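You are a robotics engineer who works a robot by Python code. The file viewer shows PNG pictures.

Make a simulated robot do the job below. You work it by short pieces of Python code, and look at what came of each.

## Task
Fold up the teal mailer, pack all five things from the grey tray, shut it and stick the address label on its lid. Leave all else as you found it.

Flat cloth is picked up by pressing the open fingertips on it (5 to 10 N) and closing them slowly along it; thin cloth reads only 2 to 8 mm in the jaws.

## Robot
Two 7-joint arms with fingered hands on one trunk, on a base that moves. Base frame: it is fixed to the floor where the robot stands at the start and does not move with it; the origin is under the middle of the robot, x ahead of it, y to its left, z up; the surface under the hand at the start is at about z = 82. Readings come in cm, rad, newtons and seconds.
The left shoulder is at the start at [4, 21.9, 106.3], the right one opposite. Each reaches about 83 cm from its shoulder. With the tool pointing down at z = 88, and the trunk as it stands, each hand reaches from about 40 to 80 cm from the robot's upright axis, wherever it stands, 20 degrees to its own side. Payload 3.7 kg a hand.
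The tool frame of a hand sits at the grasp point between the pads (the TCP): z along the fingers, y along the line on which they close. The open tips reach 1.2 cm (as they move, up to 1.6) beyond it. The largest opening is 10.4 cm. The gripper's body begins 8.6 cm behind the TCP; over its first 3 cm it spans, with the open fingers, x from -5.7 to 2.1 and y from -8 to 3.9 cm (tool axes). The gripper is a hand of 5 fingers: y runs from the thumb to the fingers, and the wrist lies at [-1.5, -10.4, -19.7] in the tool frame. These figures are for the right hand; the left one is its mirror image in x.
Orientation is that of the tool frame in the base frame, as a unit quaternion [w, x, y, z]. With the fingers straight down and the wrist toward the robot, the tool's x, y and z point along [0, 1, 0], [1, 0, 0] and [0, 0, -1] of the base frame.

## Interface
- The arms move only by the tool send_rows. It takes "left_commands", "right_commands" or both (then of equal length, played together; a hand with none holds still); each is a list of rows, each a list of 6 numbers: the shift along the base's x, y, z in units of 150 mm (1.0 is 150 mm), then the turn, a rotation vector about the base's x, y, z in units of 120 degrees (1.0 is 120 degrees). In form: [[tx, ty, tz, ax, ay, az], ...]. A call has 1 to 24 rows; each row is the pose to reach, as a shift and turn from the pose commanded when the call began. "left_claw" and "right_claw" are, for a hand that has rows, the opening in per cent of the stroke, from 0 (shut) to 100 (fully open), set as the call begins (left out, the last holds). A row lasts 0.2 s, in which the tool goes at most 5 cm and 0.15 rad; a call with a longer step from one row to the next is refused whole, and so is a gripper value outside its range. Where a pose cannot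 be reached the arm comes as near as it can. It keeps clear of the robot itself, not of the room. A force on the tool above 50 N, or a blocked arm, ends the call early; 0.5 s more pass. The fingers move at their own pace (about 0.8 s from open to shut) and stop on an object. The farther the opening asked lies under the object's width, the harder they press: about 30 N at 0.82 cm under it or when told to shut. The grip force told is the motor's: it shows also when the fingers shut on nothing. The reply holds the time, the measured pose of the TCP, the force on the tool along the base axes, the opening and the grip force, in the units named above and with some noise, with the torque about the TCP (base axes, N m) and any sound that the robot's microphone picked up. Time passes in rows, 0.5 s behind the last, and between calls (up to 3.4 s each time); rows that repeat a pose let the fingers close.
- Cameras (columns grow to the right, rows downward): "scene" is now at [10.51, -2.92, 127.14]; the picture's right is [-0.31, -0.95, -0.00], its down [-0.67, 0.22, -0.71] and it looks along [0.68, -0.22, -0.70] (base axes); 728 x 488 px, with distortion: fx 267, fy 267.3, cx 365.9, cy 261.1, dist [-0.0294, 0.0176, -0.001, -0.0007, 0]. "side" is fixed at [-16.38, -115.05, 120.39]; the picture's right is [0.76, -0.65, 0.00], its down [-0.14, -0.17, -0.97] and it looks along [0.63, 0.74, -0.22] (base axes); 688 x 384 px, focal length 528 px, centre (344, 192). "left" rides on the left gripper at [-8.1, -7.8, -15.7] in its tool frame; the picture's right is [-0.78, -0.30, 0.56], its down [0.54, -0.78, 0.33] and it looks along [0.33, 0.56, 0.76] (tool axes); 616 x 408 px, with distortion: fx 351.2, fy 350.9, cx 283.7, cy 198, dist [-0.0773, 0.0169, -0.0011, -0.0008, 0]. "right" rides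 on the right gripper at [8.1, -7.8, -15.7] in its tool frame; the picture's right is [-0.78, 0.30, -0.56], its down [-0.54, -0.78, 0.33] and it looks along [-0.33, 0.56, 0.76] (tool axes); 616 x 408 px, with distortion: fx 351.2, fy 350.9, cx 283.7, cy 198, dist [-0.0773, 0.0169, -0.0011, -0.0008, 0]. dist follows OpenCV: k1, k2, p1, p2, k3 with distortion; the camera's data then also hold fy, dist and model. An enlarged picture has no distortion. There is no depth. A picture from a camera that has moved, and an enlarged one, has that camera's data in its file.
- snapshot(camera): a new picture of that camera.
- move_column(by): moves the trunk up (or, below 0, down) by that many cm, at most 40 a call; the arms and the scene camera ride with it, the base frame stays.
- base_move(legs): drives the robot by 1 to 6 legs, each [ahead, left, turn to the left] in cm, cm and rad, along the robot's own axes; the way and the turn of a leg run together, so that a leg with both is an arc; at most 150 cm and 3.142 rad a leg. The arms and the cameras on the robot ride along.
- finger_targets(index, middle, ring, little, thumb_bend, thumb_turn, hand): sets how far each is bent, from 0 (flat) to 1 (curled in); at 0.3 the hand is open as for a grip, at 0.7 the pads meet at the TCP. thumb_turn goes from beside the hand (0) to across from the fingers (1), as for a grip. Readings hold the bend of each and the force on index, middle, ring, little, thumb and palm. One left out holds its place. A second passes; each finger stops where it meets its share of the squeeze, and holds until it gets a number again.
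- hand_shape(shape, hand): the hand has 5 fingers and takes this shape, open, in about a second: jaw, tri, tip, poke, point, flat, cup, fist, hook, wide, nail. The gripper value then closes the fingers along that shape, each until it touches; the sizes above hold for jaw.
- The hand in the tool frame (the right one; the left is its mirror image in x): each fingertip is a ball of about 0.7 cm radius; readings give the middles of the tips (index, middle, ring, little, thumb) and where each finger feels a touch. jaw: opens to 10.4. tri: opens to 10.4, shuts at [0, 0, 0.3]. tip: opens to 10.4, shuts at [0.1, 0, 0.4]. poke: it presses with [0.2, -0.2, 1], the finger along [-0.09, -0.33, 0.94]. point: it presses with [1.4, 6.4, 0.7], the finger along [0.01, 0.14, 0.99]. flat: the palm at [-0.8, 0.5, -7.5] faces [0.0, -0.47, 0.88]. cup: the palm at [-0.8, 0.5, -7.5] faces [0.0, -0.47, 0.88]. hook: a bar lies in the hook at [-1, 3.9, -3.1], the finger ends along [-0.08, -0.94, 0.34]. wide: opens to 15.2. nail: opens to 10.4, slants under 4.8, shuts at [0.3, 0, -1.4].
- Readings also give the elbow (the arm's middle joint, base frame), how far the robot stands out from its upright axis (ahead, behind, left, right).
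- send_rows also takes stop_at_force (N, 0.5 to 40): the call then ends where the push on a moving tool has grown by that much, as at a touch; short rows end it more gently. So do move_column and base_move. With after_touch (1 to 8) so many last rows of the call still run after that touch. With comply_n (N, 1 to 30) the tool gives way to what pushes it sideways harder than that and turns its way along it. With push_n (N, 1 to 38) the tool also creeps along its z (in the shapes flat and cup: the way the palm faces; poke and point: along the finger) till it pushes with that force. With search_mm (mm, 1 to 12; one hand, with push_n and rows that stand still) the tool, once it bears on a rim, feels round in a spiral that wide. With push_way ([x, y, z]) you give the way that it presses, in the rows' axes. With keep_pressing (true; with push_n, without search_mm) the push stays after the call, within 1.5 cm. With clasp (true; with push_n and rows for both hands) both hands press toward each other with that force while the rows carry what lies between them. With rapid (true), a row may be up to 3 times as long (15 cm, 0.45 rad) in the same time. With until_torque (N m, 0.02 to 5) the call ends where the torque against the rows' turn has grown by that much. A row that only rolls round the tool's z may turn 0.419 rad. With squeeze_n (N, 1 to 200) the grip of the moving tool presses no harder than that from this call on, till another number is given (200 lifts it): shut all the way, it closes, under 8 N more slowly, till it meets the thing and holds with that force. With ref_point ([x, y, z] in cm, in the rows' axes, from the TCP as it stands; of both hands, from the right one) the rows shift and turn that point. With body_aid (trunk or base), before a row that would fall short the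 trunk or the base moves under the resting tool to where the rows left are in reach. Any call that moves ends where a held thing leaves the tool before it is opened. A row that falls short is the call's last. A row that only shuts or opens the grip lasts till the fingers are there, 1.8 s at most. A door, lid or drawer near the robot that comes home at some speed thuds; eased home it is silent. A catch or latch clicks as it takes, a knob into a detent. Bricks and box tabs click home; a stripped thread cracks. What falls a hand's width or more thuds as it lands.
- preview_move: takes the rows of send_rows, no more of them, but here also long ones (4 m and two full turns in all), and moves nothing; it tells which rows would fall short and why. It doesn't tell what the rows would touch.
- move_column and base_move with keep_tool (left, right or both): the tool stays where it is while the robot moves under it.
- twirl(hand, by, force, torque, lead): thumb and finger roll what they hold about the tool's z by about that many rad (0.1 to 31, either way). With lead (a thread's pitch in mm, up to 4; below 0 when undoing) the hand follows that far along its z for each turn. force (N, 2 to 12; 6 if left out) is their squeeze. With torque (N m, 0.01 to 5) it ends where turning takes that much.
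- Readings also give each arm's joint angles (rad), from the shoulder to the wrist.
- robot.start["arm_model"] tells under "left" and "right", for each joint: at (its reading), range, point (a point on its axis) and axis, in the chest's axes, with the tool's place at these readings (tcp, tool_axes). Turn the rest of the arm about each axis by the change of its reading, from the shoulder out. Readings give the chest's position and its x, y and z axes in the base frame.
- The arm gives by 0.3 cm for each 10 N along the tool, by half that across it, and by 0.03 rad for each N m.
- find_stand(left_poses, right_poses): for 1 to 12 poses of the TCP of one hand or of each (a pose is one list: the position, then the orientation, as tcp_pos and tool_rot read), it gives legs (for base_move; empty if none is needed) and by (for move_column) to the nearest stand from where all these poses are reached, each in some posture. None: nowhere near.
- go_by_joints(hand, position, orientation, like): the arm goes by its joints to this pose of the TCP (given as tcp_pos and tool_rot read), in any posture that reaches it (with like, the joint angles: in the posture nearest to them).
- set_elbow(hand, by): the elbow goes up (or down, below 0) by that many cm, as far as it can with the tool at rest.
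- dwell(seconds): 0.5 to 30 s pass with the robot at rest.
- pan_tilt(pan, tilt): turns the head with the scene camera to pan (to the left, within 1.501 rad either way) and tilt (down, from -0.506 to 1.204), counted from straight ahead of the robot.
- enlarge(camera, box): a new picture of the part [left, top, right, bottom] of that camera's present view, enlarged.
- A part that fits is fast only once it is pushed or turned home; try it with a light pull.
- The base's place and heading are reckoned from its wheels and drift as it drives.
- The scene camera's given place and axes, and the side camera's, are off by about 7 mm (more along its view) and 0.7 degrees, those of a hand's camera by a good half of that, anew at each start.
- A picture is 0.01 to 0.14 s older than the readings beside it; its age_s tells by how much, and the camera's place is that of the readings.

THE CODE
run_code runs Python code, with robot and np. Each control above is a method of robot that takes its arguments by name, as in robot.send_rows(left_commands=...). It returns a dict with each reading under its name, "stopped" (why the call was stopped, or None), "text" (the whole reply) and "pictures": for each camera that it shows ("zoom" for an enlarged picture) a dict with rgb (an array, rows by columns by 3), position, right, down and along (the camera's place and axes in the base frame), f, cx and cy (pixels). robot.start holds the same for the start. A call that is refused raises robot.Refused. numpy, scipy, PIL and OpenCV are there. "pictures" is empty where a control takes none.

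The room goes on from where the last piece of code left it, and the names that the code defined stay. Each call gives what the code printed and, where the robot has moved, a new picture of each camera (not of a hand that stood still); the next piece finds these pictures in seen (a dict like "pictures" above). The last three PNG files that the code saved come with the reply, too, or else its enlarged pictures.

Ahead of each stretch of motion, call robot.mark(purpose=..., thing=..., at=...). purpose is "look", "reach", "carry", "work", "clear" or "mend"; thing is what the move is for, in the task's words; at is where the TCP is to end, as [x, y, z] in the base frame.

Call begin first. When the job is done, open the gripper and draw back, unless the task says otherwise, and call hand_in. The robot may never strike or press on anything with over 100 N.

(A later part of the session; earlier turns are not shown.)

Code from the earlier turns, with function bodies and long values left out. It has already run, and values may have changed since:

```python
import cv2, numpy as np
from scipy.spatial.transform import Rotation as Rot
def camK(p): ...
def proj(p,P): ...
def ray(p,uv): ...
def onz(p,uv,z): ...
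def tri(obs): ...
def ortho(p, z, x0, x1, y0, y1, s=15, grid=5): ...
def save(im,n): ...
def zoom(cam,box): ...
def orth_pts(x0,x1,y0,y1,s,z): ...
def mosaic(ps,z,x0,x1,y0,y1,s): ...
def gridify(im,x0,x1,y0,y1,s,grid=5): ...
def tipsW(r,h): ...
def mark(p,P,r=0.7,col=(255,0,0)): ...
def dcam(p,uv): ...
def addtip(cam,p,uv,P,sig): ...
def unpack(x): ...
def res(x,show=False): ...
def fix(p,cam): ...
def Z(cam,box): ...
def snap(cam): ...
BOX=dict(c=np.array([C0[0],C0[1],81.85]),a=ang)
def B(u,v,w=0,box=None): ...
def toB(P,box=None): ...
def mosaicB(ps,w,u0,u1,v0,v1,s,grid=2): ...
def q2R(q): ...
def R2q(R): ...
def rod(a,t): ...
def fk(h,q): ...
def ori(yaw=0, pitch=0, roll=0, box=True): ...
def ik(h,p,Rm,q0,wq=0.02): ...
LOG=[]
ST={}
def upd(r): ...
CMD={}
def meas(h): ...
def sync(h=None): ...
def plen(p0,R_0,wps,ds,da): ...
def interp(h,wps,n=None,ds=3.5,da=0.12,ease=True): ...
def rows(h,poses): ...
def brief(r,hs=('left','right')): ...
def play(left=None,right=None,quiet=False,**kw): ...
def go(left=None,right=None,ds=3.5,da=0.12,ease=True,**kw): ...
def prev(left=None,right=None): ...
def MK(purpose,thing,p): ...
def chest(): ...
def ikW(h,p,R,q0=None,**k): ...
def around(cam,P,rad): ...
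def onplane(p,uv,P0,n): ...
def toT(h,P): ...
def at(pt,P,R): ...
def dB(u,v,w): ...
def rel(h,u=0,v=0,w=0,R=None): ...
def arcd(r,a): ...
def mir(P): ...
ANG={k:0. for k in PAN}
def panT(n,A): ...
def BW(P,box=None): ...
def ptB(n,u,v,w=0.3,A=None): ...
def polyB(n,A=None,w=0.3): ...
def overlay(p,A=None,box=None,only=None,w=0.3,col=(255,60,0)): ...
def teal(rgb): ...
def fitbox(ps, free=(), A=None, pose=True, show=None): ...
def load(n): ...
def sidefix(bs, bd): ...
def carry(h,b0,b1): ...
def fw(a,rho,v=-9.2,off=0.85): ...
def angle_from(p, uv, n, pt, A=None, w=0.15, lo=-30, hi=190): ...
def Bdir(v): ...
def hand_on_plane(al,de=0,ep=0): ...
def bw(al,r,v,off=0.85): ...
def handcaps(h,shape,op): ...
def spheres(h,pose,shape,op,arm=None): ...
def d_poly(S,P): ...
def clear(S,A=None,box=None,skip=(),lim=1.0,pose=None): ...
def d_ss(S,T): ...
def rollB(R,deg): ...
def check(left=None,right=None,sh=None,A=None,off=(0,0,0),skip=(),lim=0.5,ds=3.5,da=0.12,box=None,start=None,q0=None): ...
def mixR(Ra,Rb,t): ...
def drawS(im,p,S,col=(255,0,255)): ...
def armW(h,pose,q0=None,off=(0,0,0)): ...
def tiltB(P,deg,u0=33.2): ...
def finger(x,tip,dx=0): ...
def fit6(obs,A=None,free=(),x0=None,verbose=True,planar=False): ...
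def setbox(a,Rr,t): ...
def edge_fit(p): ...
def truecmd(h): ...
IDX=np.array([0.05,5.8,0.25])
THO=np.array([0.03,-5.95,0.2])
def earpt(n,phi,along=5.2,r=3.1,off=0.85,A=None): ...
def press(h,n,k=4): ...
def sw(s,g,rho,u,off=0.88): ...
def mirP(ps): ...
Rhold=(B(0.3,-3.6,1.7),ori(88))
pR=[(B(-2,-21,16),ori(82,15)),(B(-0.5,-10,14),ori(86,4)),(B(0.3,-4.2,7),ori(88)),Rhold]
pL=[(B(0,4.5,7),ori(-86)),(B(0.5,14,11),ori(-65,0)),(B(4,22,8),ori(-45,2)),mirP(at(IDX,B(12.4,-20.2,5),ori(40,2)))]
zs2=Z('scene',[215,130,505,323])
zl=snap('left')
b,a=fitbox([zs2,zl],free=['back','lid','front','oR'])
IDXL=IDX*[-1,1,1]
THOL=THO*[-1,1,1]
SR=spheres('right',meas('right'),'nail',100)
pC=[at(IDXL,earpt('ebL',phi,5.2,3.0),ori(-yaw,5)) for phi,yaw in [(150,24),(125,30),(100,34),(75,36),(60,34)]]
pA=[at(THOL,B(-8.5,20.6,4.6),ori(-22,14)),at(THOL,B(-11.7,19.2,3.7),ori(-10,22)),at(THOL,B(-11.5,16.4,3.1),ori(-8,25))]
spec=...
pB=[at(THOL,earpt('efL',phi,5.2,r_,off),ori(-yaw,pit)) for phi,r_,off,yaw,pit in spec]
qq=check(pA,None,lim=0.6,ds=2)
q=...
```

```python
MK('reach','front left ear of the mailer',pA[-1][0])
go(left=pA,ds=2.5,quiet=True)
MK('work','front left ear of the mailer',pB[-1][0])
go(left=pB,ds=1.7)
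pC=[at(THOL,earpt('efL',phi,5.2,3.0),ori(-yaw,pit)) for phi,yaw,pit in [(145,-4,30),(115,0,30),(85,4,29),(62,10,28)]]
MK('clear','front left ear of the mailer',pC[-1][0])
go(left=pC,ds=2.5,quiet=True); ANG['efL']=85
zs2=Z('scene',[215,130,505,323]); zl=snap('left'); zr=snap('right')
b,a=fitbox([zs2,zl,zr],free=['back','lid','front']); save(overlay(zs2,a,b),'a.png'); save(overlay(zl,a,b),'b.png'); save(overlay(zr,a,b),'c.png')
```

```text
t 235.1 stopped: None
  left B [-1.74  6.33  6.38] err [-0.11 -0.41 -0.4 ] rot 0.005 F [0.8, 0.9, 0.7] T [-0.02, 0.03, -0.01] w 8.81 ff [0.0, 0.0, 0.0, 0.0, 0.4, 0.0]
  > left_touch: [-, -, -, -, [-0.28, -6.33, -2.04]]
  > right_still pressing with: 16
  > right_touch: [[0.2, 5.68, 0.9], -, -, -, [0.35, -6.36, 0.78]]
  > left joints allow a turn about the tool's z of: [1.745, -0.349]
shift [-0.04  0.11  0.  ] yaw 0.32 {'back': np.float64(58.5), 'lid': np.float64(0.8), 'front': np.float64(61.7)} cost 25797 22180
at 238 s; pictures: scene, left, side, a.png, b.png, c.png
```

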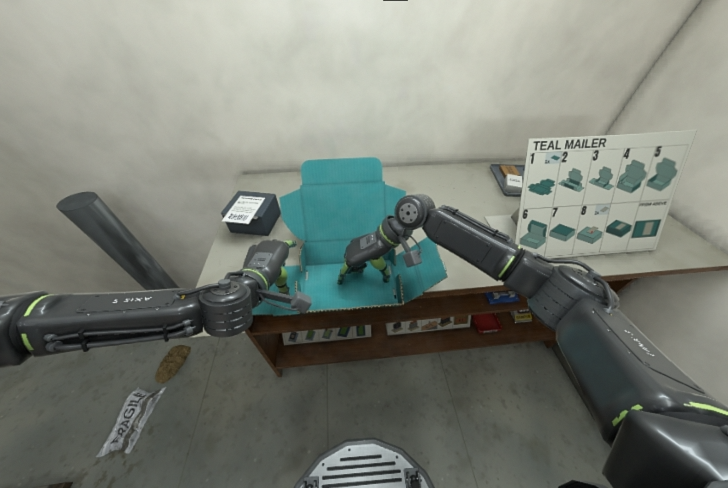

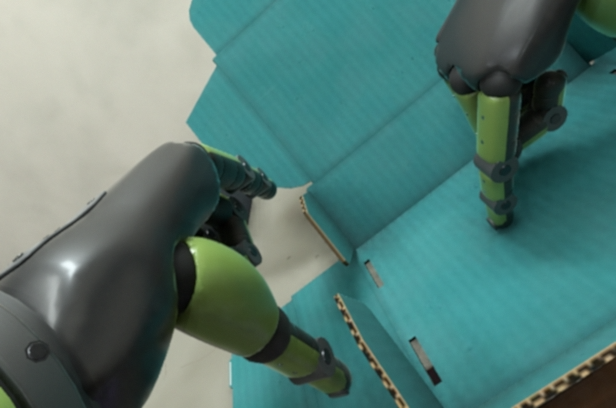

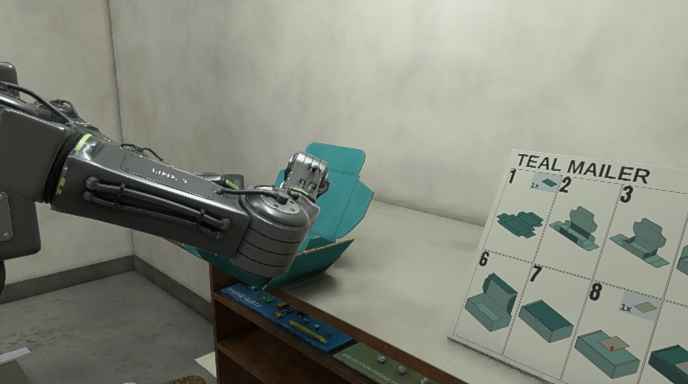

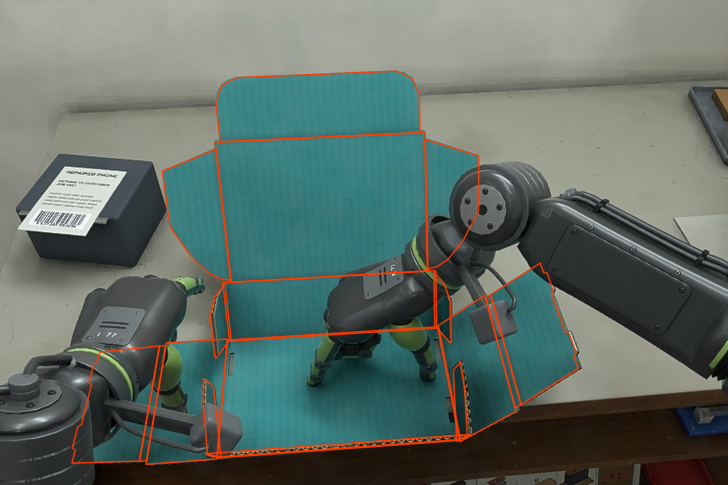

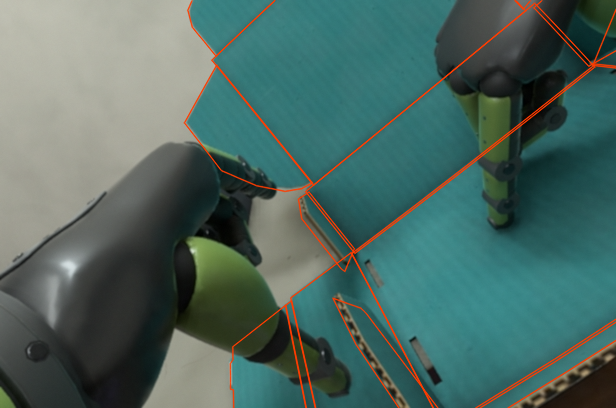

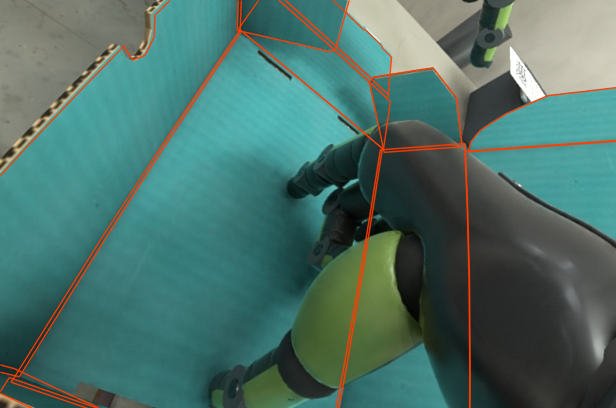

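```python
BOX.update(b); ANG.update(a); ANG.update(efL=87,ebL=87)
for L in LOG:
    if L.get('time_s') in (126.3,130.2): print(L['left_fingertips'],L['left_finger forces'])
EP=np.array([(0,0.3),(6.73,0.3),(6.73,4.55),(4.25,5.88),(0,6.15)])
def ear2d(al):
    a=np.radians(al); return np.c_[7.15+EP[:,1]*np.cos(a)-EP[:,0]*np.sin(a),0.15+EP[:,1]*np.sin(a)+EP[:,0]*np.cos(a)]
def near(P,c):
    best=None
    for i in range(len(P)):
        a_,b_=P[i],P[(i+1)%len(P)]; t=np.clip((c-a_)@(b_-a_)/((b_-a_)@(b_-a_)),0,1); x=a_+t*(b_-a_); d=np.linalg.norm(c-x)
        if best is None or d<best[0]: best=(d,x)
    ins=cv2.pointPolygonTest(P.astype(np.float32),(float(c[0]),float(c[1])),False)>0
    return (-best[0] if ins else best[0]),best[1]
def solve(U,W,r,a0):
    c=np.array([U,W])
    for al in np.arange(a0,94,0.5):
        d,x=near(ear2d(al),c)
        if d>=r: break
    n=(x-c)/np.linalg.norm(x-c); rr=x-[7.15,0.15]; lever=rr[0]*n[1]-rr[1]*n[0]; fr=abs(rr@n)*0.3
    return al,round(lever-fr,1) if al>a0 else None
path=[(7.2,8.3,8.9,10.95),(6.9,7.8,8.7,10.95),(5.9,7.55,8.6,10.95),(4.9,7.25,8.5,10.95),(4.0,7.0,8.4,10.95),(4.0,7.0,7.75,10.95),(4.7,7.0,7.4,10.95),(5.3,7.0,7.05,10.95),(5.45,6.9,6.9,10.95),(4.1,6.9,6.9,8.2),(4.1,6.4,6.4,8.2)]
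for e in (0,0.25,-0.25):
    print(e,[(solve(U+e,W,0.72,58.5),solve(sp-U-e,Wt,0.8,61.5)) for U,W,Wt,sp in path])
def handshakeL(roll=0,ep=10):
    # left hand pointing right, index side up; roll>0 lifts the thumb
    x=Bdir((0,0,-1)); y=Bdir((1,0,0)); R=Rot.from_matrix(np.c_[x,y,np.cross(x,y)])
    return Rot.from_rotvec(Bdir((0,1,0))*np.radians(roll))*Rot.from_rotvec(Bdir((1,0,0))*np.radians(ep))*R
IC=np.array([-0.05,5.2,-0.8]); TC=np.array([0,-5.75,-0.8])
pB=[at(IC,B(U,11.35,W),handshakeL(np.degrees(np.arcsin((Wt-W)/10.95)))) for U,W,Wt,sp in path[:9]]
for p_ in pB[::4]: print(toB(p_[0]+p_[1].apply(TC)),toB(p_[0]+p_[1].apply([1.5,-10.4,-19.7])),clear(spheres('left',p_,'tip',100),dict(ANG,back=85,front=85),pose=p_,lim=0.8))
Rn=CMD['left'][1]
pA=[(CMD['left'][0]+dB(0,2,4),mixR(Rn,pB[0][1],0.25)),(B(1.5,15,12),mixR(Rn,pB[0][1],0.8)),(pB[0][0]+dB(0,0,1.2),pB[0][1])]
check(pA,None,lim=0.8); prev(left=pA+pB)
```

```text
[[-0.35, 5.99, 0.18], [1.06, 5.93, 0.33], [2.81, 5.97, -0.02], [4.28, 5.7, -1.89], [0.25, -6.12, 0.11]] [8.9, 0.1, 0.0, 0.0, 8.5, 0.1]
[[-0.63, 5.79, 0.31], [1.06, 5.93, 0.33], [2.81, 5.97, -0.02], [4.28, 5.7, -1.89], [0.06, -5.98, 0.09]] [13.4, 0.1, 0.0, 0.0, 9.1, 0.0]
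0 [((np.float64(58.5), None), (np.float64(61.5), None)), ((np.float64(62.0), np.float64(1.5)), (np.float64(61.5), None)), ((np.float64(72.0), np.float64(1.2)), (np.float64(61.5), None)), ((np.float64(81.0), np.float64(1.1)), (np.float64(61.5), None)), ((np.float64(87.0), np.float64(1.2)), (np.float64(61.5), None)), ((np.float64(87.0), np.float64(1.2)), (np.float64(64.0), np.float64(1.2))), ((np.float64(87.0), np.float64(0.5)), (np.float64(75.5), np.float64(0.4))), ((np.float64(87.0), np.float64(-0.1)), (np.float64(88.0), np.float64(-0.5))), ((np.float64(91.0), np.float64(-0.7)), (np.float64(93.5), np.float64(-1.0))), ((np.float64(88.5), np.float64(1.0)), (np.float64(90.5), np.float64(0.7))), ((np.float64(93.5), np.float64(0.4)), (np.float64(93.5), np.float64(0.4)))]
0.25 [((np.float64(58.5), None), (np.float64(61.5), None)), ((np.float64(60.5), np.float64(1.5)), (np.float64(61.5), None)), ((np.float64(71.0), np.float64(1.1)), (np.float64(61.5), None)), ((np.float64(80.5), np.float64(0.9)), (np.float64(61.5), None)), ((np.float64(87.0), np.float64(1.0)), (np.float64(61.5), None)), ((np.float64(87.0), np.float64(1.0)), (np.float64(65.5), np.float64(1.3))), ((np.float64(87.0), np.float64(0.3)), (np.float64(76.5), np.float64(0.5))), ((np.float64(87.0), np.float64(-0.3)), (np.float64(88.0), np.float64(-0.3))), ((np.float64(92.0), np.float64(-1.1)), (np.float64(93.5), np.float64(-0.8))), ((np.float64(89.0), np.float64(0.6)), (np.float64(90.0), np.float64(1.0))), ((np.float64(93.5), np.float64(0.2)), (np.float64(93.5), np.float64(0.7)))]
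-0.25 [((np.float64(58.5), None), (np.float64(61.5), None)), ((np.float64(64.0), np.float64(1.5)), (np.float64(61.5), None)), ((np.float64(73.5), np.float64(1.3)), (np.float64(61.5), None)), ((np.float64(81.5), np.float64(1.3)), (np.float64(61.5), None)), ((np.float64(86.5), np.float64(1.5)), (np.float64(61.5), None)), ((np.float64(86.5), np.float64(1.5)), (np.float64(62.0), np.float64(1.2))), ((np.float64(87.0), np.float64(0.8)), (np.float64(74.0), np.float64(0.3))), ((np.float64(87.0), np.float64(0.2)), (np.float64(88.5), np.float64(-0.8))), ((np.float64(90.0), np.float64(-0.3)), (np.float64(93.5), np.float64(-1.3))), ((np.float64(88.5), np.float64(1.2)), (np.float64(91.0), np.float64(0.4))), ((np.float64(93.5), np.float64(0.7)), (np.float64(93.5), np.float64(0.2)))]
[-3.74 11.36  8.85] [-8.28 30.23 10.91] {'back': (0.8, (-0.0, 6.0, 0.0)), 'lid': (-0.8, (-0.0, 6.0, 0.0)), 'dL': (-0.8, (-0.0, 6.0, 0.0)), 'card': 53.5, 'table': 4.0}
[-6.87 11.36  8.35] [-11.25  30.23  10.74] {'ebL': (-0.1, (-0.0, 5.0, -1.0)), 'card': 53.6, 'table': 2.9}
[-5.5  11.36  6.85] [-10.15  30.23   8.66] {'back': (0.7, (-0.0, 6.0, 0.0)), 'lid': (0.7, (-0.0, 6.0, 0.0)), 'efL': (-0.5, (0.0, -6.0, -1.0)), 'ebL': (-0.2, (-0.0, 5.0, -1.0)), 'dL': (0.7, (-0.0, 6.0, 0.0)), 'card': 53.5, 'table': 2.4}
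rows 14 margins {'left': 0.28, 'right': 0.81} {('left', 'card'): (53.5, 13), ('left', 'table'): (4.9, 0), 'LR': (9.3, 13)}
every row is in reach
left fingertips at the last pose, as now bent (base frame): [[43.1, -17.8, 88.3], [37.0, -12.9, 88.3], [36.5, -11.8, 86.8], [36.5, -10.9, 85.9], [31.3, -17.9, 88.3]]
at 240 s; pictures: scene, side
```

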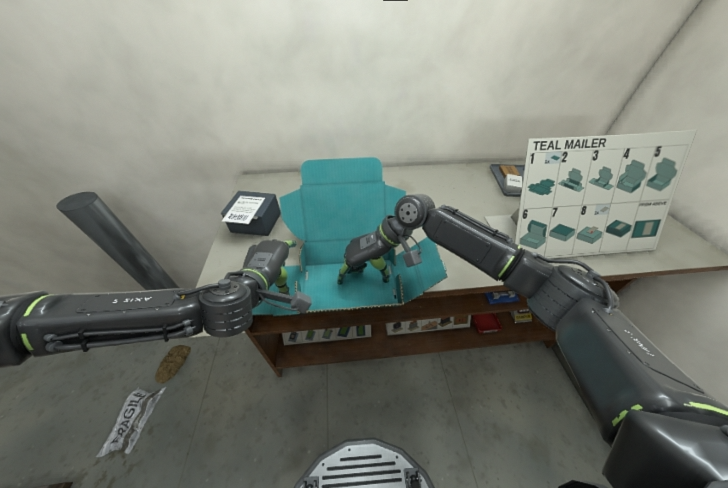

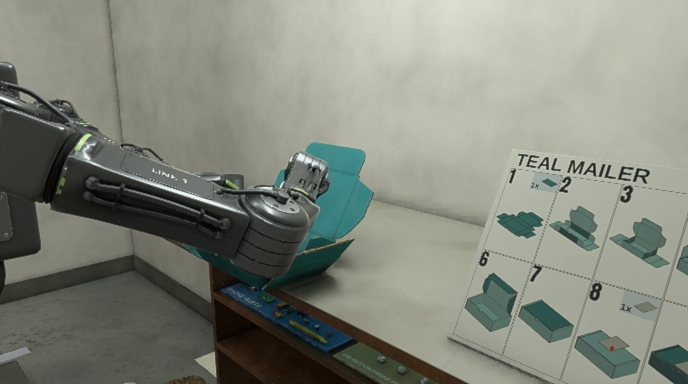

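```python
def poseB(U,W,Wt,v=11.35): return at(IC,B(U,v,W),handshakeL(np.degrees(np.arcsin((Wt-W)/10.95))))
MK('reach','left ears of the mailer',pB[0][0])
upd(robot.hand_shape(shape='tip',hand='left'))
go(left=pA[:2]+[poseB(7.25,9.4,10),poseB(7.25,8.4,9.1)],ds=3)
print(toB(tipsW(ST,'left')[[0,4]]),ST['left_fingertips'])
save(overlay(around('scene',B(0,11,5),11)),'a.png'); save(overlay(snap('right')),'b.png'); save(overlay(snap('left')),'c.png')
```

```text
t 245.6 stopped: None
  left B [1.89 9.93 8.4 ] err [-0.16 -0.64 -0.14] rot 0.003 F [-0.2, 0.6, -0.2] T [0.04, -0.01, -0.01] w 9.53 ff [0.2, 0.1, 0.0, 0.1, 0.0, 0.0]
  > right_still pressing with: 16
  > right_touch: [[0.26, 5.84, 0.92], -, -, -, [0.37, -6.44, 0.78]]
  > left joints allow a turn about the tool's z of: [1.92, -0.698]
[[ 7.67  9.7   8.05]
 [-4.08  9.74  8.78]] [[-0.04, 5.79, 0.22], [0.94, -0.34, -4.77], [2.54, -0.81, -5.48], [3.62, -0.82, -6.23], [-0.05, -5.98, 0.19]]
at 248 s; pictures: scene, left, side, a.png, b.png, c.png
```

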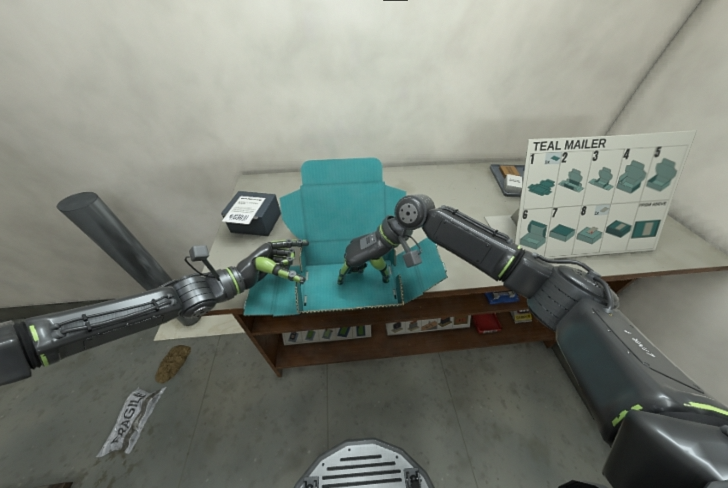

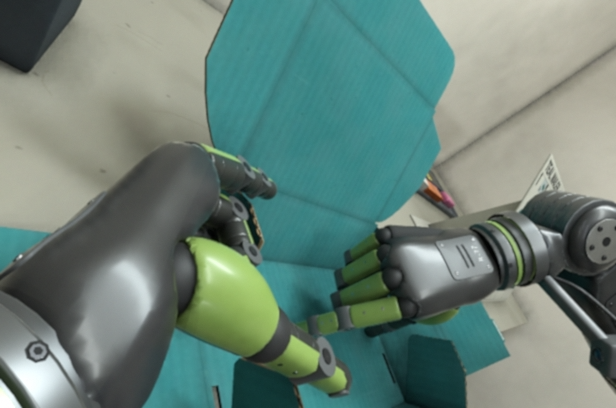

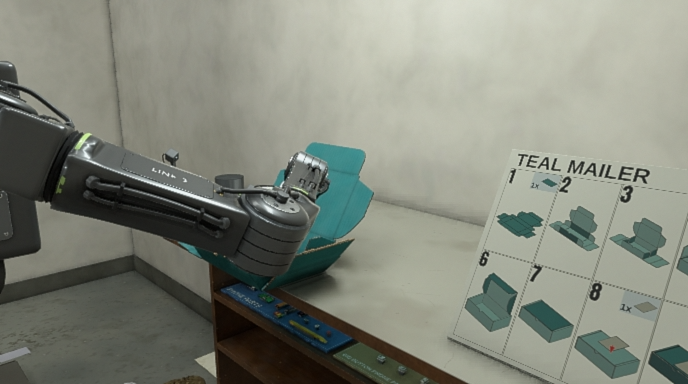

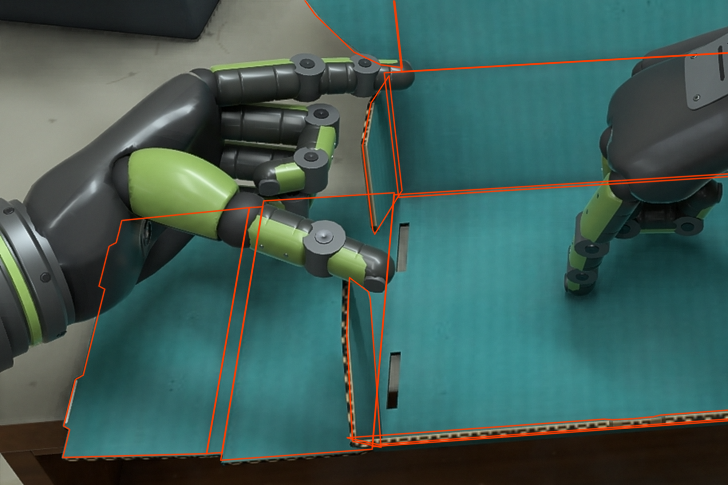

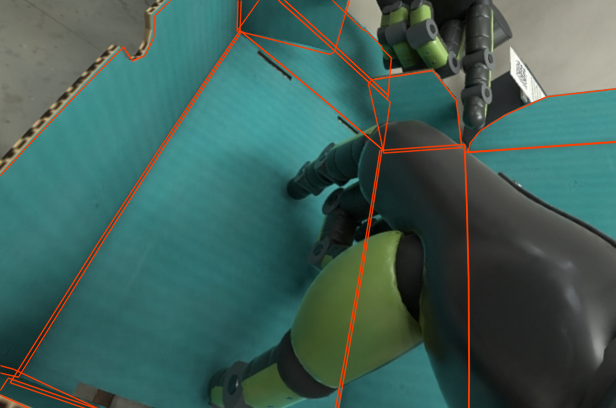

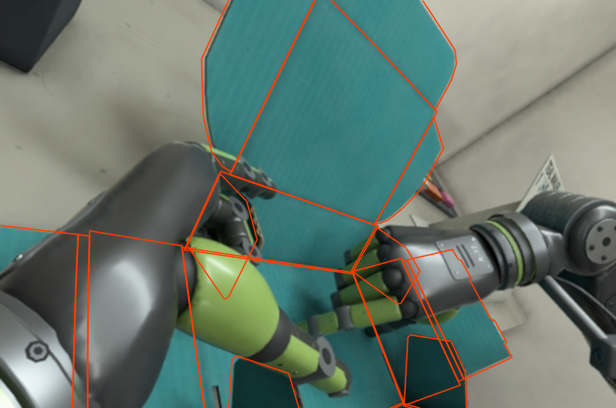

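```python
sync('left'); IC=np.array([-0.05,5.15,-1.1])
pB=[poseB(*x) for x in [(7.1,7.8,8.7),(6.0,7.5,8.6),(4.9,7.2,8.5),(3.9,6.95,8.35),(3.9,6.95,7.7),(4.4,6.95,7.4),(4.9,7.0,7.25)]]
MK('work','stand the walls up by the left ears',pB[-1][0])
go(left=pB,ds=0.6,da=0.04)
print(toB(tipsW(ST,'left')[[0,4]]),ST['right_ft_force'])
A=dict(ANG,back=84,front=78)
save(overlay(around('scene',B(0,11,5),11),A),'a.png'); save(overlay(snap('right'),A),'b.png')
```

```text
t 250.8 stopped: None
  left B [-0.11 10.48  7.28] err [0.14 0.2  0.4 ] rot 0.008 F [0.5, -0.2, 5.3] T [0.02, 0.07, 0.01] w 9.58 ff [1.9, 0.0, 0.0, 0.0, 2.8, 0.1]
  > left_touch: [[0.49, 4.82, -0.46], -, -, -, [0.45, -5.56, -0.3]]
  > right_still pressing with: 16
  > right_touch: [[0.24, 5.77, 0.87], -, -, -, [0.39, -6.37, 0.81]]
  > left joints allow a turn about the tool's z of: [1.92, -0.873]
[[ 4.89 10.07  7.12]
 [-5.98 10.29  7.65]] [0.7, -0.1, 14.7]
at 252 s; pictures: scene, left, side, a.png, b.png
```

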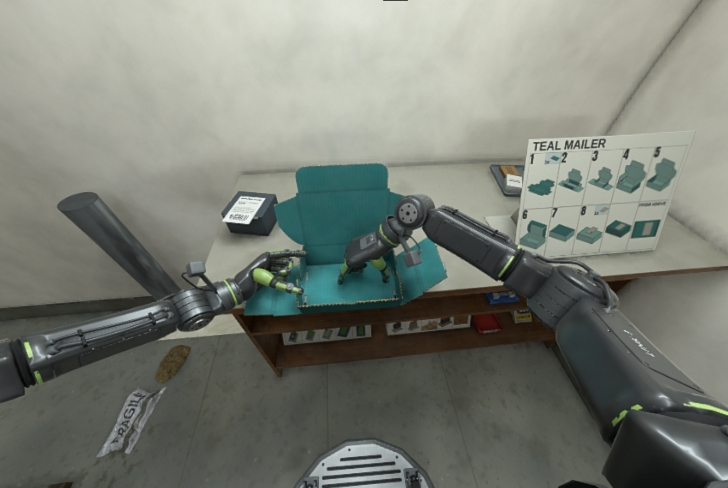

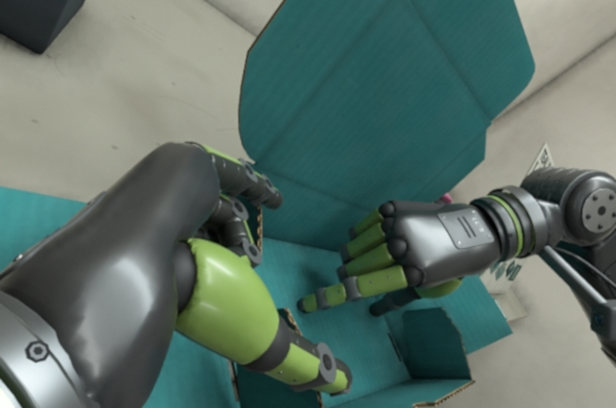

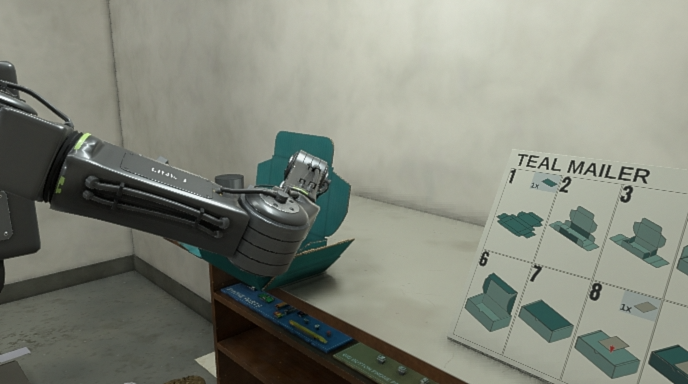

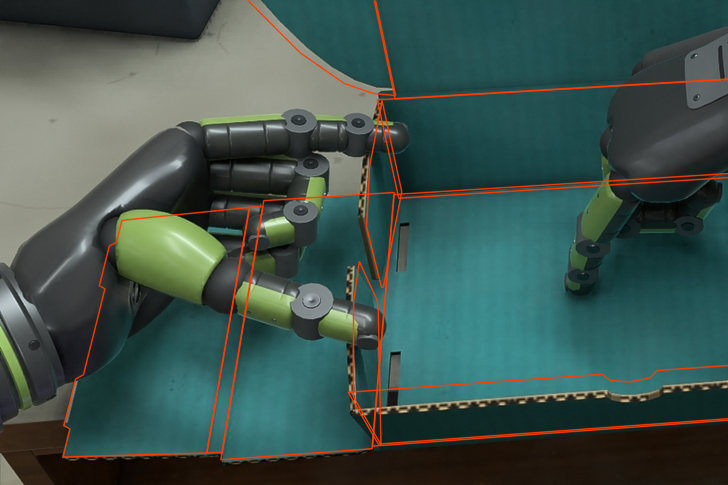

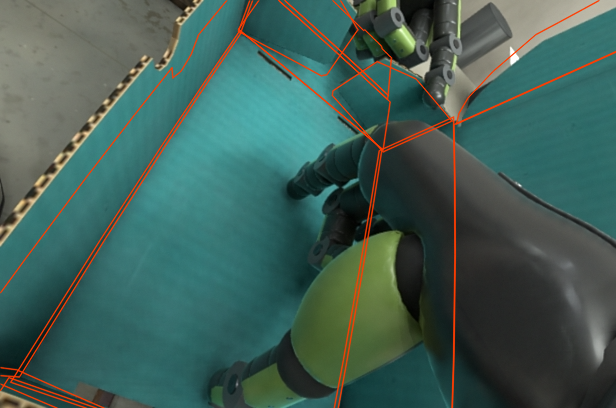

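```python
pB=[poseB(4.9,6.85,6.9,11.3),poseB(5.0,6.75,6.65,11.25)]
MK('work','stand the walls up by the left ears',pB[-1][0])
play(left=pB); print(toB(tipsW(ST,'left')[[0,4]]))
pB=[poseB(5.15,6.65,6.55,11.25),poseB(5.25,6.5,6.45,11.25)]
play(left=pB,left_claw=80); print(toB(tipsW(ST,'left')[[0,4]]))
A=dict(ANG,back=88,front=86)
save(overlay(around('scene',B(0,11,5),11),A),'a.png'); save(overlay(snap('right'),A),'b.png')
```

```text
t 253.7 stopped: None
  left B [ 0.13 10.31  6.86] err [0.28 0.13 0.4 ] rot 0.010 F [0.9, 0.4, 10.5] T [0.1, 0.21, -0.02] w 8.71 ff [2.9, 0.1, 0.0, 0.0, 6.4, 0.0]
  > left_touch: [[0.29, 4.69, -0.52], -, -, -, [0.41, -5.18, -0.57]]
  > right_still pressing with: 16
  > right_touch: [[0.34, 5.84, 0.88], -, -, -, [0.35, -6.3, 0.79]]
  > left joints allow a turn about the tool's z of: [1.92, -0.873]
[[ 4.86  9.75  6.82]
 [-5.17 10.    7.  ]]
t 254.8 stopped: None
  left B [ 0.4  10.44  6.43] err [0.3  0.26 0.19] rot 0.003 F [0.6, 0.5, 6.7] T [0.08, 0.01, 0.03] w 3.06 ff [3.0, 0.0, 0.1, 0.0, 4.6, 0.0]
  > left_touch: [[0.4, 3.19, -0.92], -, -, -, [0.36, -3.06, -0.64]]
  > right_still pressing with: 16
  > right_touch: [[0.3, 5.83, 0.89], -, -, -, [0.47, -6.32, 0.77]]
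  > left joints allow a turn about the tool's z of: [1.92, -0.873]
[[ 2.78  9.92  6.36]
 [-1.86 10.03  6.65]]
at 256 s; pictures: scene, left, side, a.png, b.png
```

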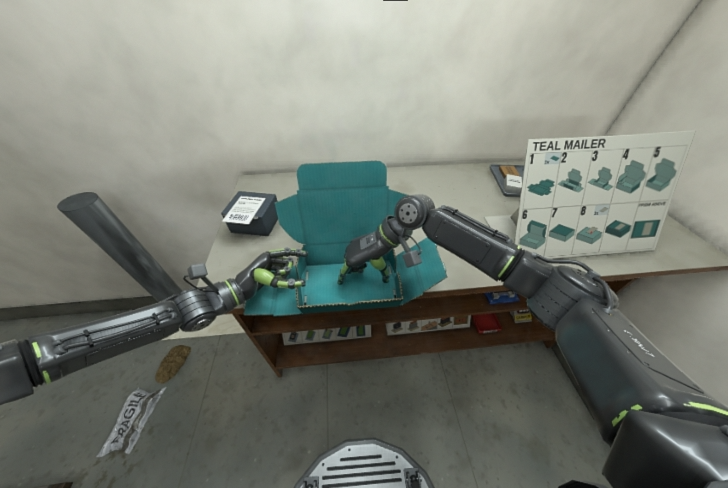

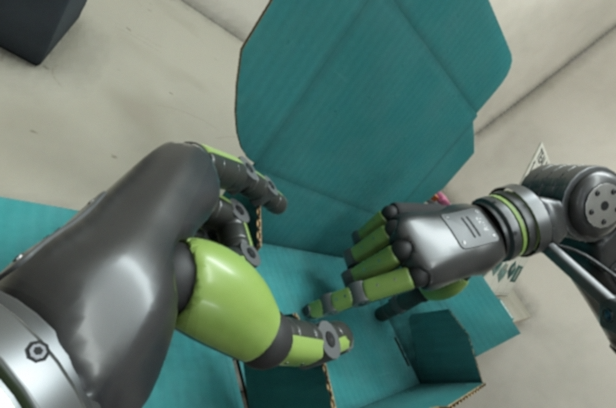

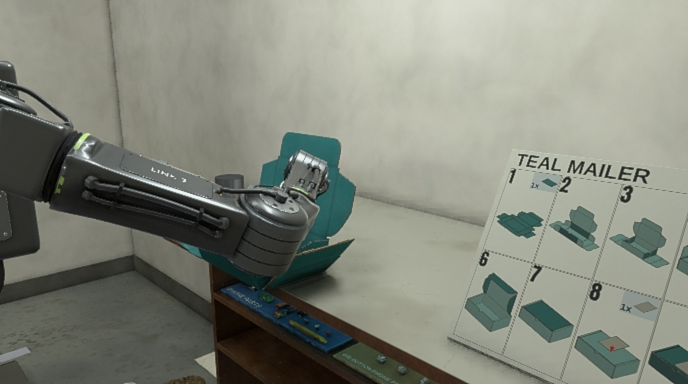

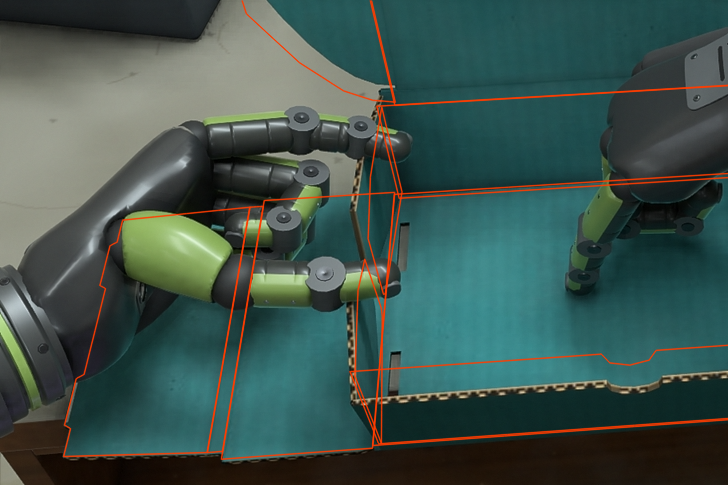

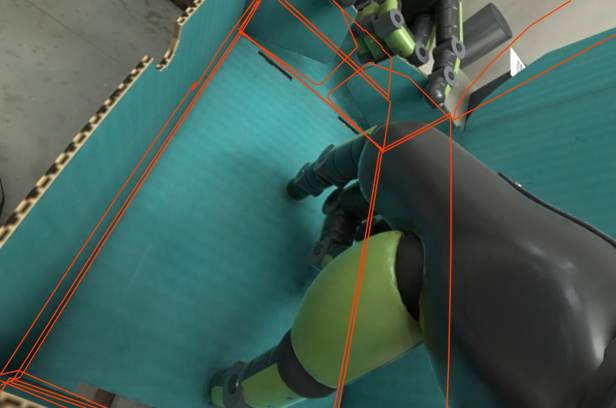

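```python
MK('mend','left ears of the mailer',poseB(5.6,8.7,9.1,11.2)[0])
play(left=[poseB(5.25,7.6,7.9,11.2),poseB(5.4,8.5,8.9,11.2)],quiet=True)
play(left=[poseB(5.6,8.6,9.1,11.2)]*2,left_claw=83)
print(ST['left_fingertips'],toB(tipsW(ST,'left')[[0,4]]))
zs2=Z('scene',[215,130,505,323]); zl=snap('left'); zr=snap('right')
b,a=fitbox([zs2,zl,zr],free=['back','lid','front'],A=dict(ANG,back=66,front=68),pose=False)
zs=around('scene',B(0,11,5),11); save(overlay(zs,a),'a.png'); save(overlay(zr,a),'b.png')
```

```text
t 258.5 stopped: None
  left B [ 0.56 10.1   8.55] err [ 0.11 -0.03 -0.05] rot 0.006 F [0.3, 0.2, 0.5] T [-0.02, 0.02, -0.01] w 8.27 ff [0.0, 0.1, 0.0, 0.0, 0.0, 0.0]
  > right_still pressing with: 16
  > right_touch: [[0.37, 5.71, 0.93], -, -, -, [0.43, -6.31, 0.79]]
  > left joints allow a turn about the tool's z of: [2.094, -0.698]
[[0.0, 5.05, 0.44], [0.88, -0.28, -4.67], [2.46, -0.69, -5.56], [3.76, -0.8, -6.21], [0.04, -5.08, 0.3]] [[ 5.6   9.65  8.26]
 [-4.52  9.82  8.67]]
shift [0. 0. 0.] yaw 0.32 {'back': np.float64(70.2), 'lid': np.float64(-0.1), 'front': np.float64(69.7)} cost 31062 25190
at 262 s; pictures: scene, left, side, a.png, b.png
```

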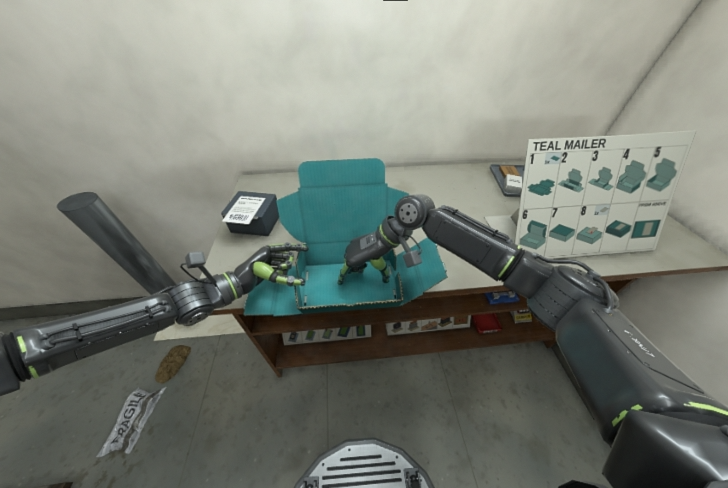

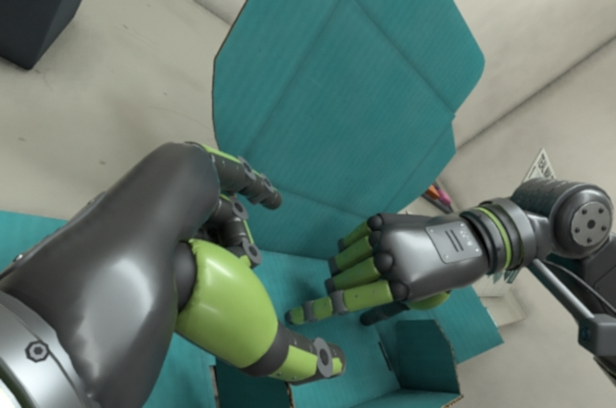

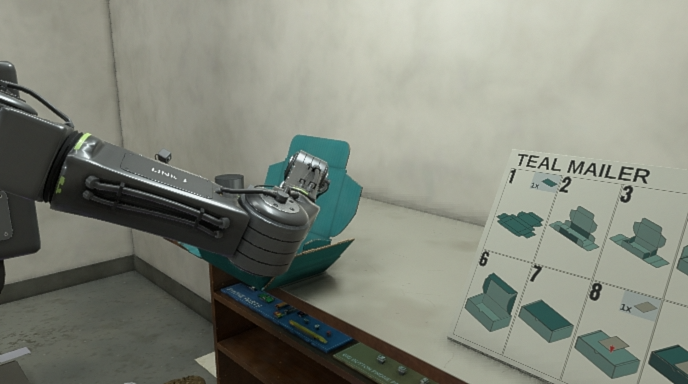

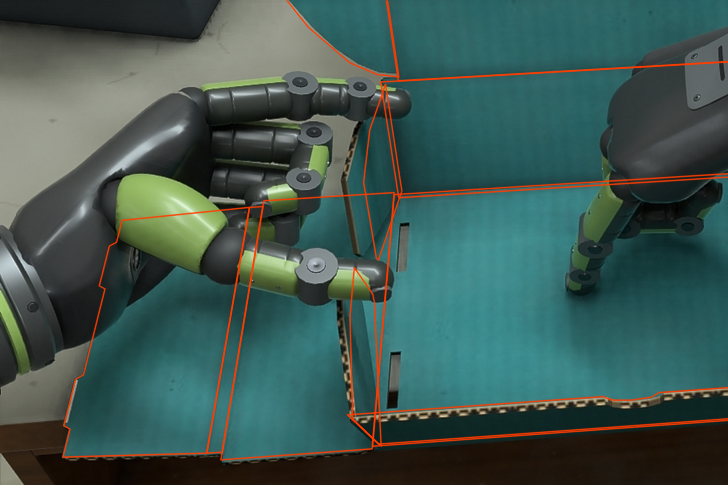

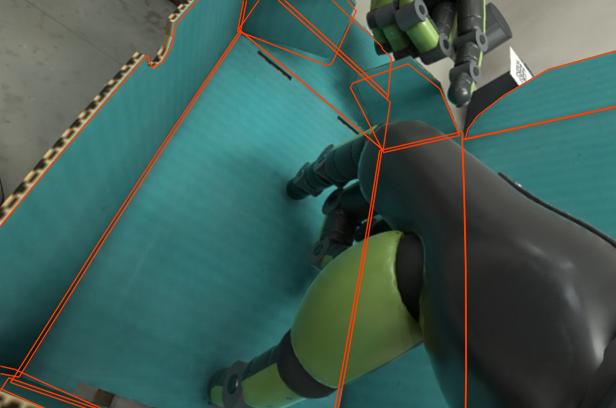

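```python
ANG.update(a); ANG.update(efL=80,ebL=80)
IC=np.array([0,4.85,-1.1])
def poseB(U,W,Wt,v=11.35): return at(IC,B(U,v,W),handshakeL(np.degrees(np.arcsin((Wt-W)/9.9))))
pB=[poseB(*x) for x in [(5.9,7.6,8.5),(4.8,7.05,8.35),(3.8,6.7,8.15),(3.8,6.65,7.45),(4.2,6.55,7.05),(4.6,6.45,6.65),(4.8,6.3,6.25)]]
MK('mend','stand the walls up by the left ears',pB[-1][0])
go(left=pB,ds=0.55,da=0.04)
print(toB(tipsW(ST,'left')[[0,4]]),ST['right_ft_force'])
zs2=Z('scene',[215,130,505,323]); zl=snap('left'); zr=snap('right')
b,a=fitbox([zs2,zl,zr],free=['back','lid','front'],A=dict(ANG,back=86,front=84),pose=False)
zs=around('scene',B(0,11,5),11); save(overlay(zs,a),'a.png'); save(overlay(zr,a),'b.png')
```

```text
t 265.1 stopped: None
  left B [ 0.05 10.27  6.57] err [0.1  0.   0.49] rot 0.007 F [-0.6, 0.9, 8.5] T [0.06, -0.01, 0.02] w 9.03 ff [4.2, 0.0, 0.0, 0.0, 3.8, 0.1]
  > left_touch: [[0.32, 4.43, -1.0], -, -, -, [0.2, -4.62, -0.66]]
  > right_still pressing with: 16
  > right_touch: [[0.14, 5.67, 0.93], -, -, -, [0.43, -6.26, 0.8]]
  > left joints allow a turn about the tool's z of: [1.92, -0.873]
[[ 4.54  9.63  6.68]
 [-4.62  9.74  6.94]] [0.8, 0.3, 16.2]
shift [0. 0. 0.] yaw 0.32 {'back': np.float64(88.8), 'lid': np.float64(-3.0), 'front': np.float64(92.8)} cost 46652 37172
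at 268 s; pictures: scene, left, side, a.png, b.png
```

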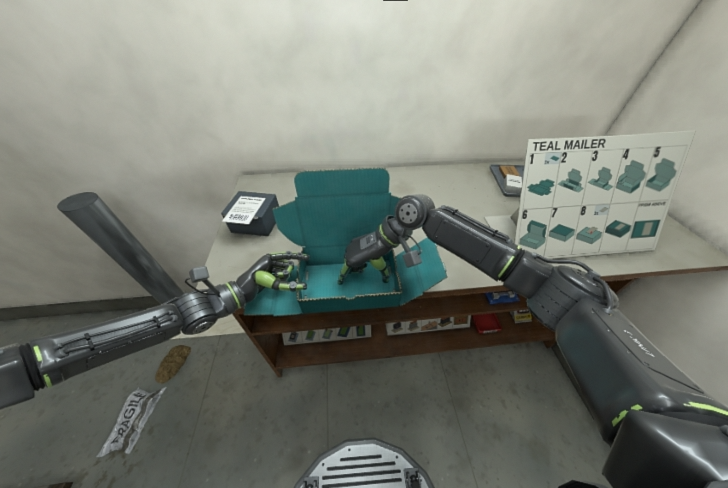

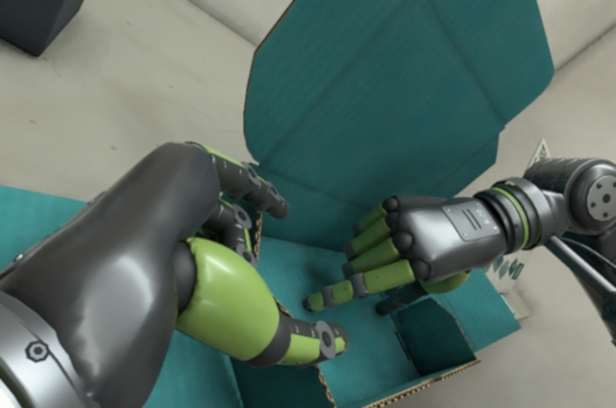

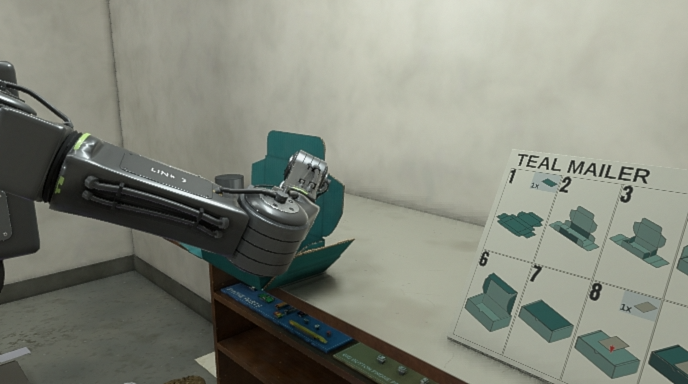

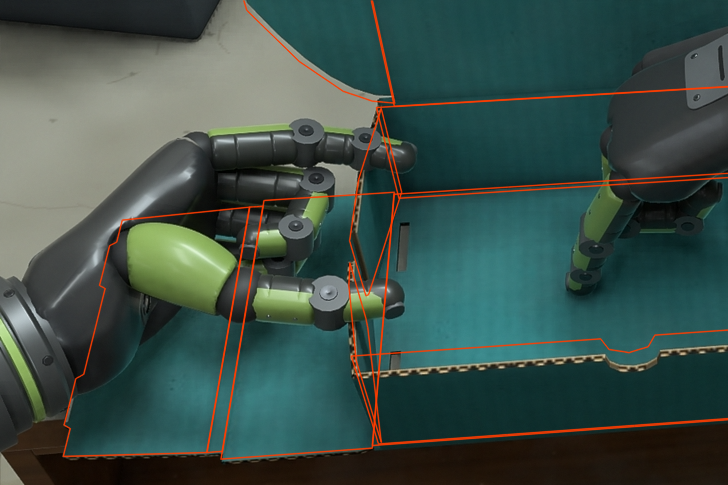

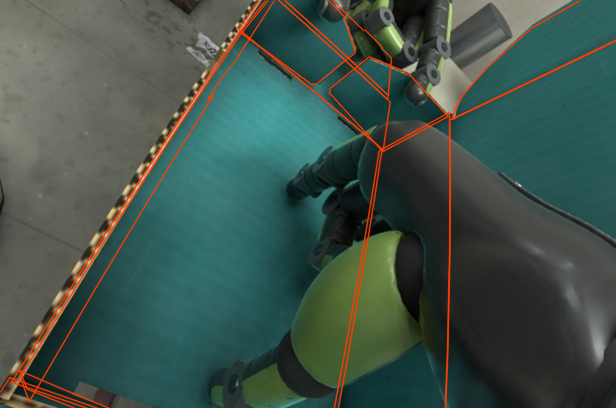

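```python
ANG.update(back=86,front=86,lid=-1)
MK('work','hold the walls upright',CMD['left'][0])
r=play(left=[CMD['left']]*2,push_n=9.5,push_way=[0,0,-1],keep_pressing=True)
print(truecmd('right'))
MID=np.array([-1.1,2.55,0.4])
def rollpose(sd,s,w,pit,u=-0.5):
    ps=at(MID,B(u,-11.3+s,w),ori(90,pit))
    return ps if sd=='R' else mirP(ps)
ROLL=[((-12.8,7.2,45),43,0),((-10.2,7.2,45),45,0),((-7.3,8.7,45),58,3),((-4.2,10.2,45),74,6),((-1.1,10.9,45),86,8),((1.3,10.65,45),90,30),((2.6,9.2,42),90,60),((3.05,7.85,36),90,90),((3.85,5.96,17),90,120),((3.95,3.2,1),90,148)]
SL=spheres('left',meas('left'),'tip',83); q=None
for x,g,th in ROLL:
    ps=rollpose('R',*x); q,mg,P=armW('right',ps,q); S=spheres('right',ps,'jaw',35,P)
    print(g,th,mg,clear(S,dict(ANG,oR=g,sR=th/2,iR=th/2,efR=90,ebR=90),pose=ps,lim=0.6),'LR',d_ss(S,SL))
pA=[(B(-0.5,-3.8,9),ori(90,0)),(B(-1.3,-12,13.5),ori(90,14))]
pA2=[(B(-1.6,-24,12.5),ori(90,36)),rollpose('R',*ROLL[0][0])]
check(None,pA,lim=0.6); check(None,pA2,lim=0.6,sh={'right':('jaw',35)},start={'right':pA[-1]}); prev(right=pA+pA2+[rollpose('R',*x[0]) for x in ROLL[1:]])
```

```text
t 269.6 stopped: None
  left B [ 0.04 10.26  6.55] err [ 0.09 -0.01  0.47] rot 0.006 F [-0.1, 0.3, 9.7] T [0.13, -0.03, -0.01] w 8.44 ff [4.9, 0.0, 0.1, 0.0, 4.7, 0.1]
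  > left_mean force: [0.04, 0.72, 10.35]
  > left_still pressing with: 9.5
  > left_touch: [[0.26, 4.55, -0.97], -, -, -, [0.13, -4.74, -0.9]]
  > right_mean force: [1.97, 0.56, 15.76]
  > right_still pressing with: 16
  > right_touch: [[0.35, 5.67, 0.88], -, -, -, [0.4, -6.27, 0.79]]
  > left joints allow a turn about the tool's z of: [1.92, -0.873]
[-0.2  -0.08 -0.92]
43 0 0.28 {'card': 4.3, 'table': 2.9} LR 32.8
45 0 0.35 {'iR': (0.3, (1.0, 4.0, -2.0)), 'card': 4.3, 'table': 2.9} LR 30.2
58 3 0.43 {'iR': (0.2, (-1.0, 4.0, -2.0)), 'card': 5.2, 'table': 4.4} LR 27.4
74 6 0.5 {'card': 6.9, 'table': 5.9} LR 24.5
86 8 0.57 {'iR': (0.1, (-1.0, 3.0, 0.0)), 'card': 8.8, 'table': 6.6} LR 21.6
90 30 0.61 {'iR': (-0.1, (-1.0, 3.0, 0.0)), 'card': 10.2, 'table': 6.4} LR 19.2
90 60 0.64 {'efR': (0.6, (-0.0, -3.0, 0.0)), 'oR': (0.3, (-0.0, -3.0, 0.0)), 'sR': (0.4, (-0.0, -3.0, 0.0)), 'iR': (-0.2, (-1.0, 3.0, 0.0)), 'card': 11.3, 'table': 5.1} LR 17.7
90 90 0.66 {'efR': (0.4, (-0.0, -3.0, 0.0)), 'oR': (0.2, (-0.0, -3.0, 0.0)), 'iR': (-0.0, (-1.0, 3.0, 0.0)), 'card': 12.6, 'table': 4.2} LR 17.1
90 120 0.66 {'efR': (0.3, (-0.0, -3.0, 0.0)), 'oR': (0.1, (-0.0, -3.0, 0.0)), 'iR': (-0.0, (-1.0, 3.0, 0.0)), 'card': 17.8, 'table': 3.8} LR 15.4
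90 148 0.61 {'efR': (0.4, (-0.0, -3.0, 0.0)), 'oR': (0.1, (-0.0, -3.0, 0.0)), 'sR': (0.5, (-0.0, -3.0, -3.0)), 'iR': (0.1, (-1.0, 3.0, 0.0)), 'card': 22.1, 'table': 2.5} LR 13.9
rows 7 margins {'left': 0.82, 'right': 0.67} {('right', 'card'): (19.6, 6), ('right', 'table'): (1.0, 0), 'LR': (8.3, 1)}
rows 7 margins {'left': 0.82, 'right': 0.29} {('right', 'card'): (4.3, 6), ('right', 'table'): (2.9, 6), 'LR': (21.2, 0)}
every row is in reach
right fingertips at the last pose, as now bent (base frame): [[35.5, -32.5, 85.0], [36.5, -38.2, 90.1], [38.1, -38.5, 90.9], [39.3, -38.6, 91.6], [35.5, -43.6, 85.2]]
at 272 s; pictures: scene, side
```

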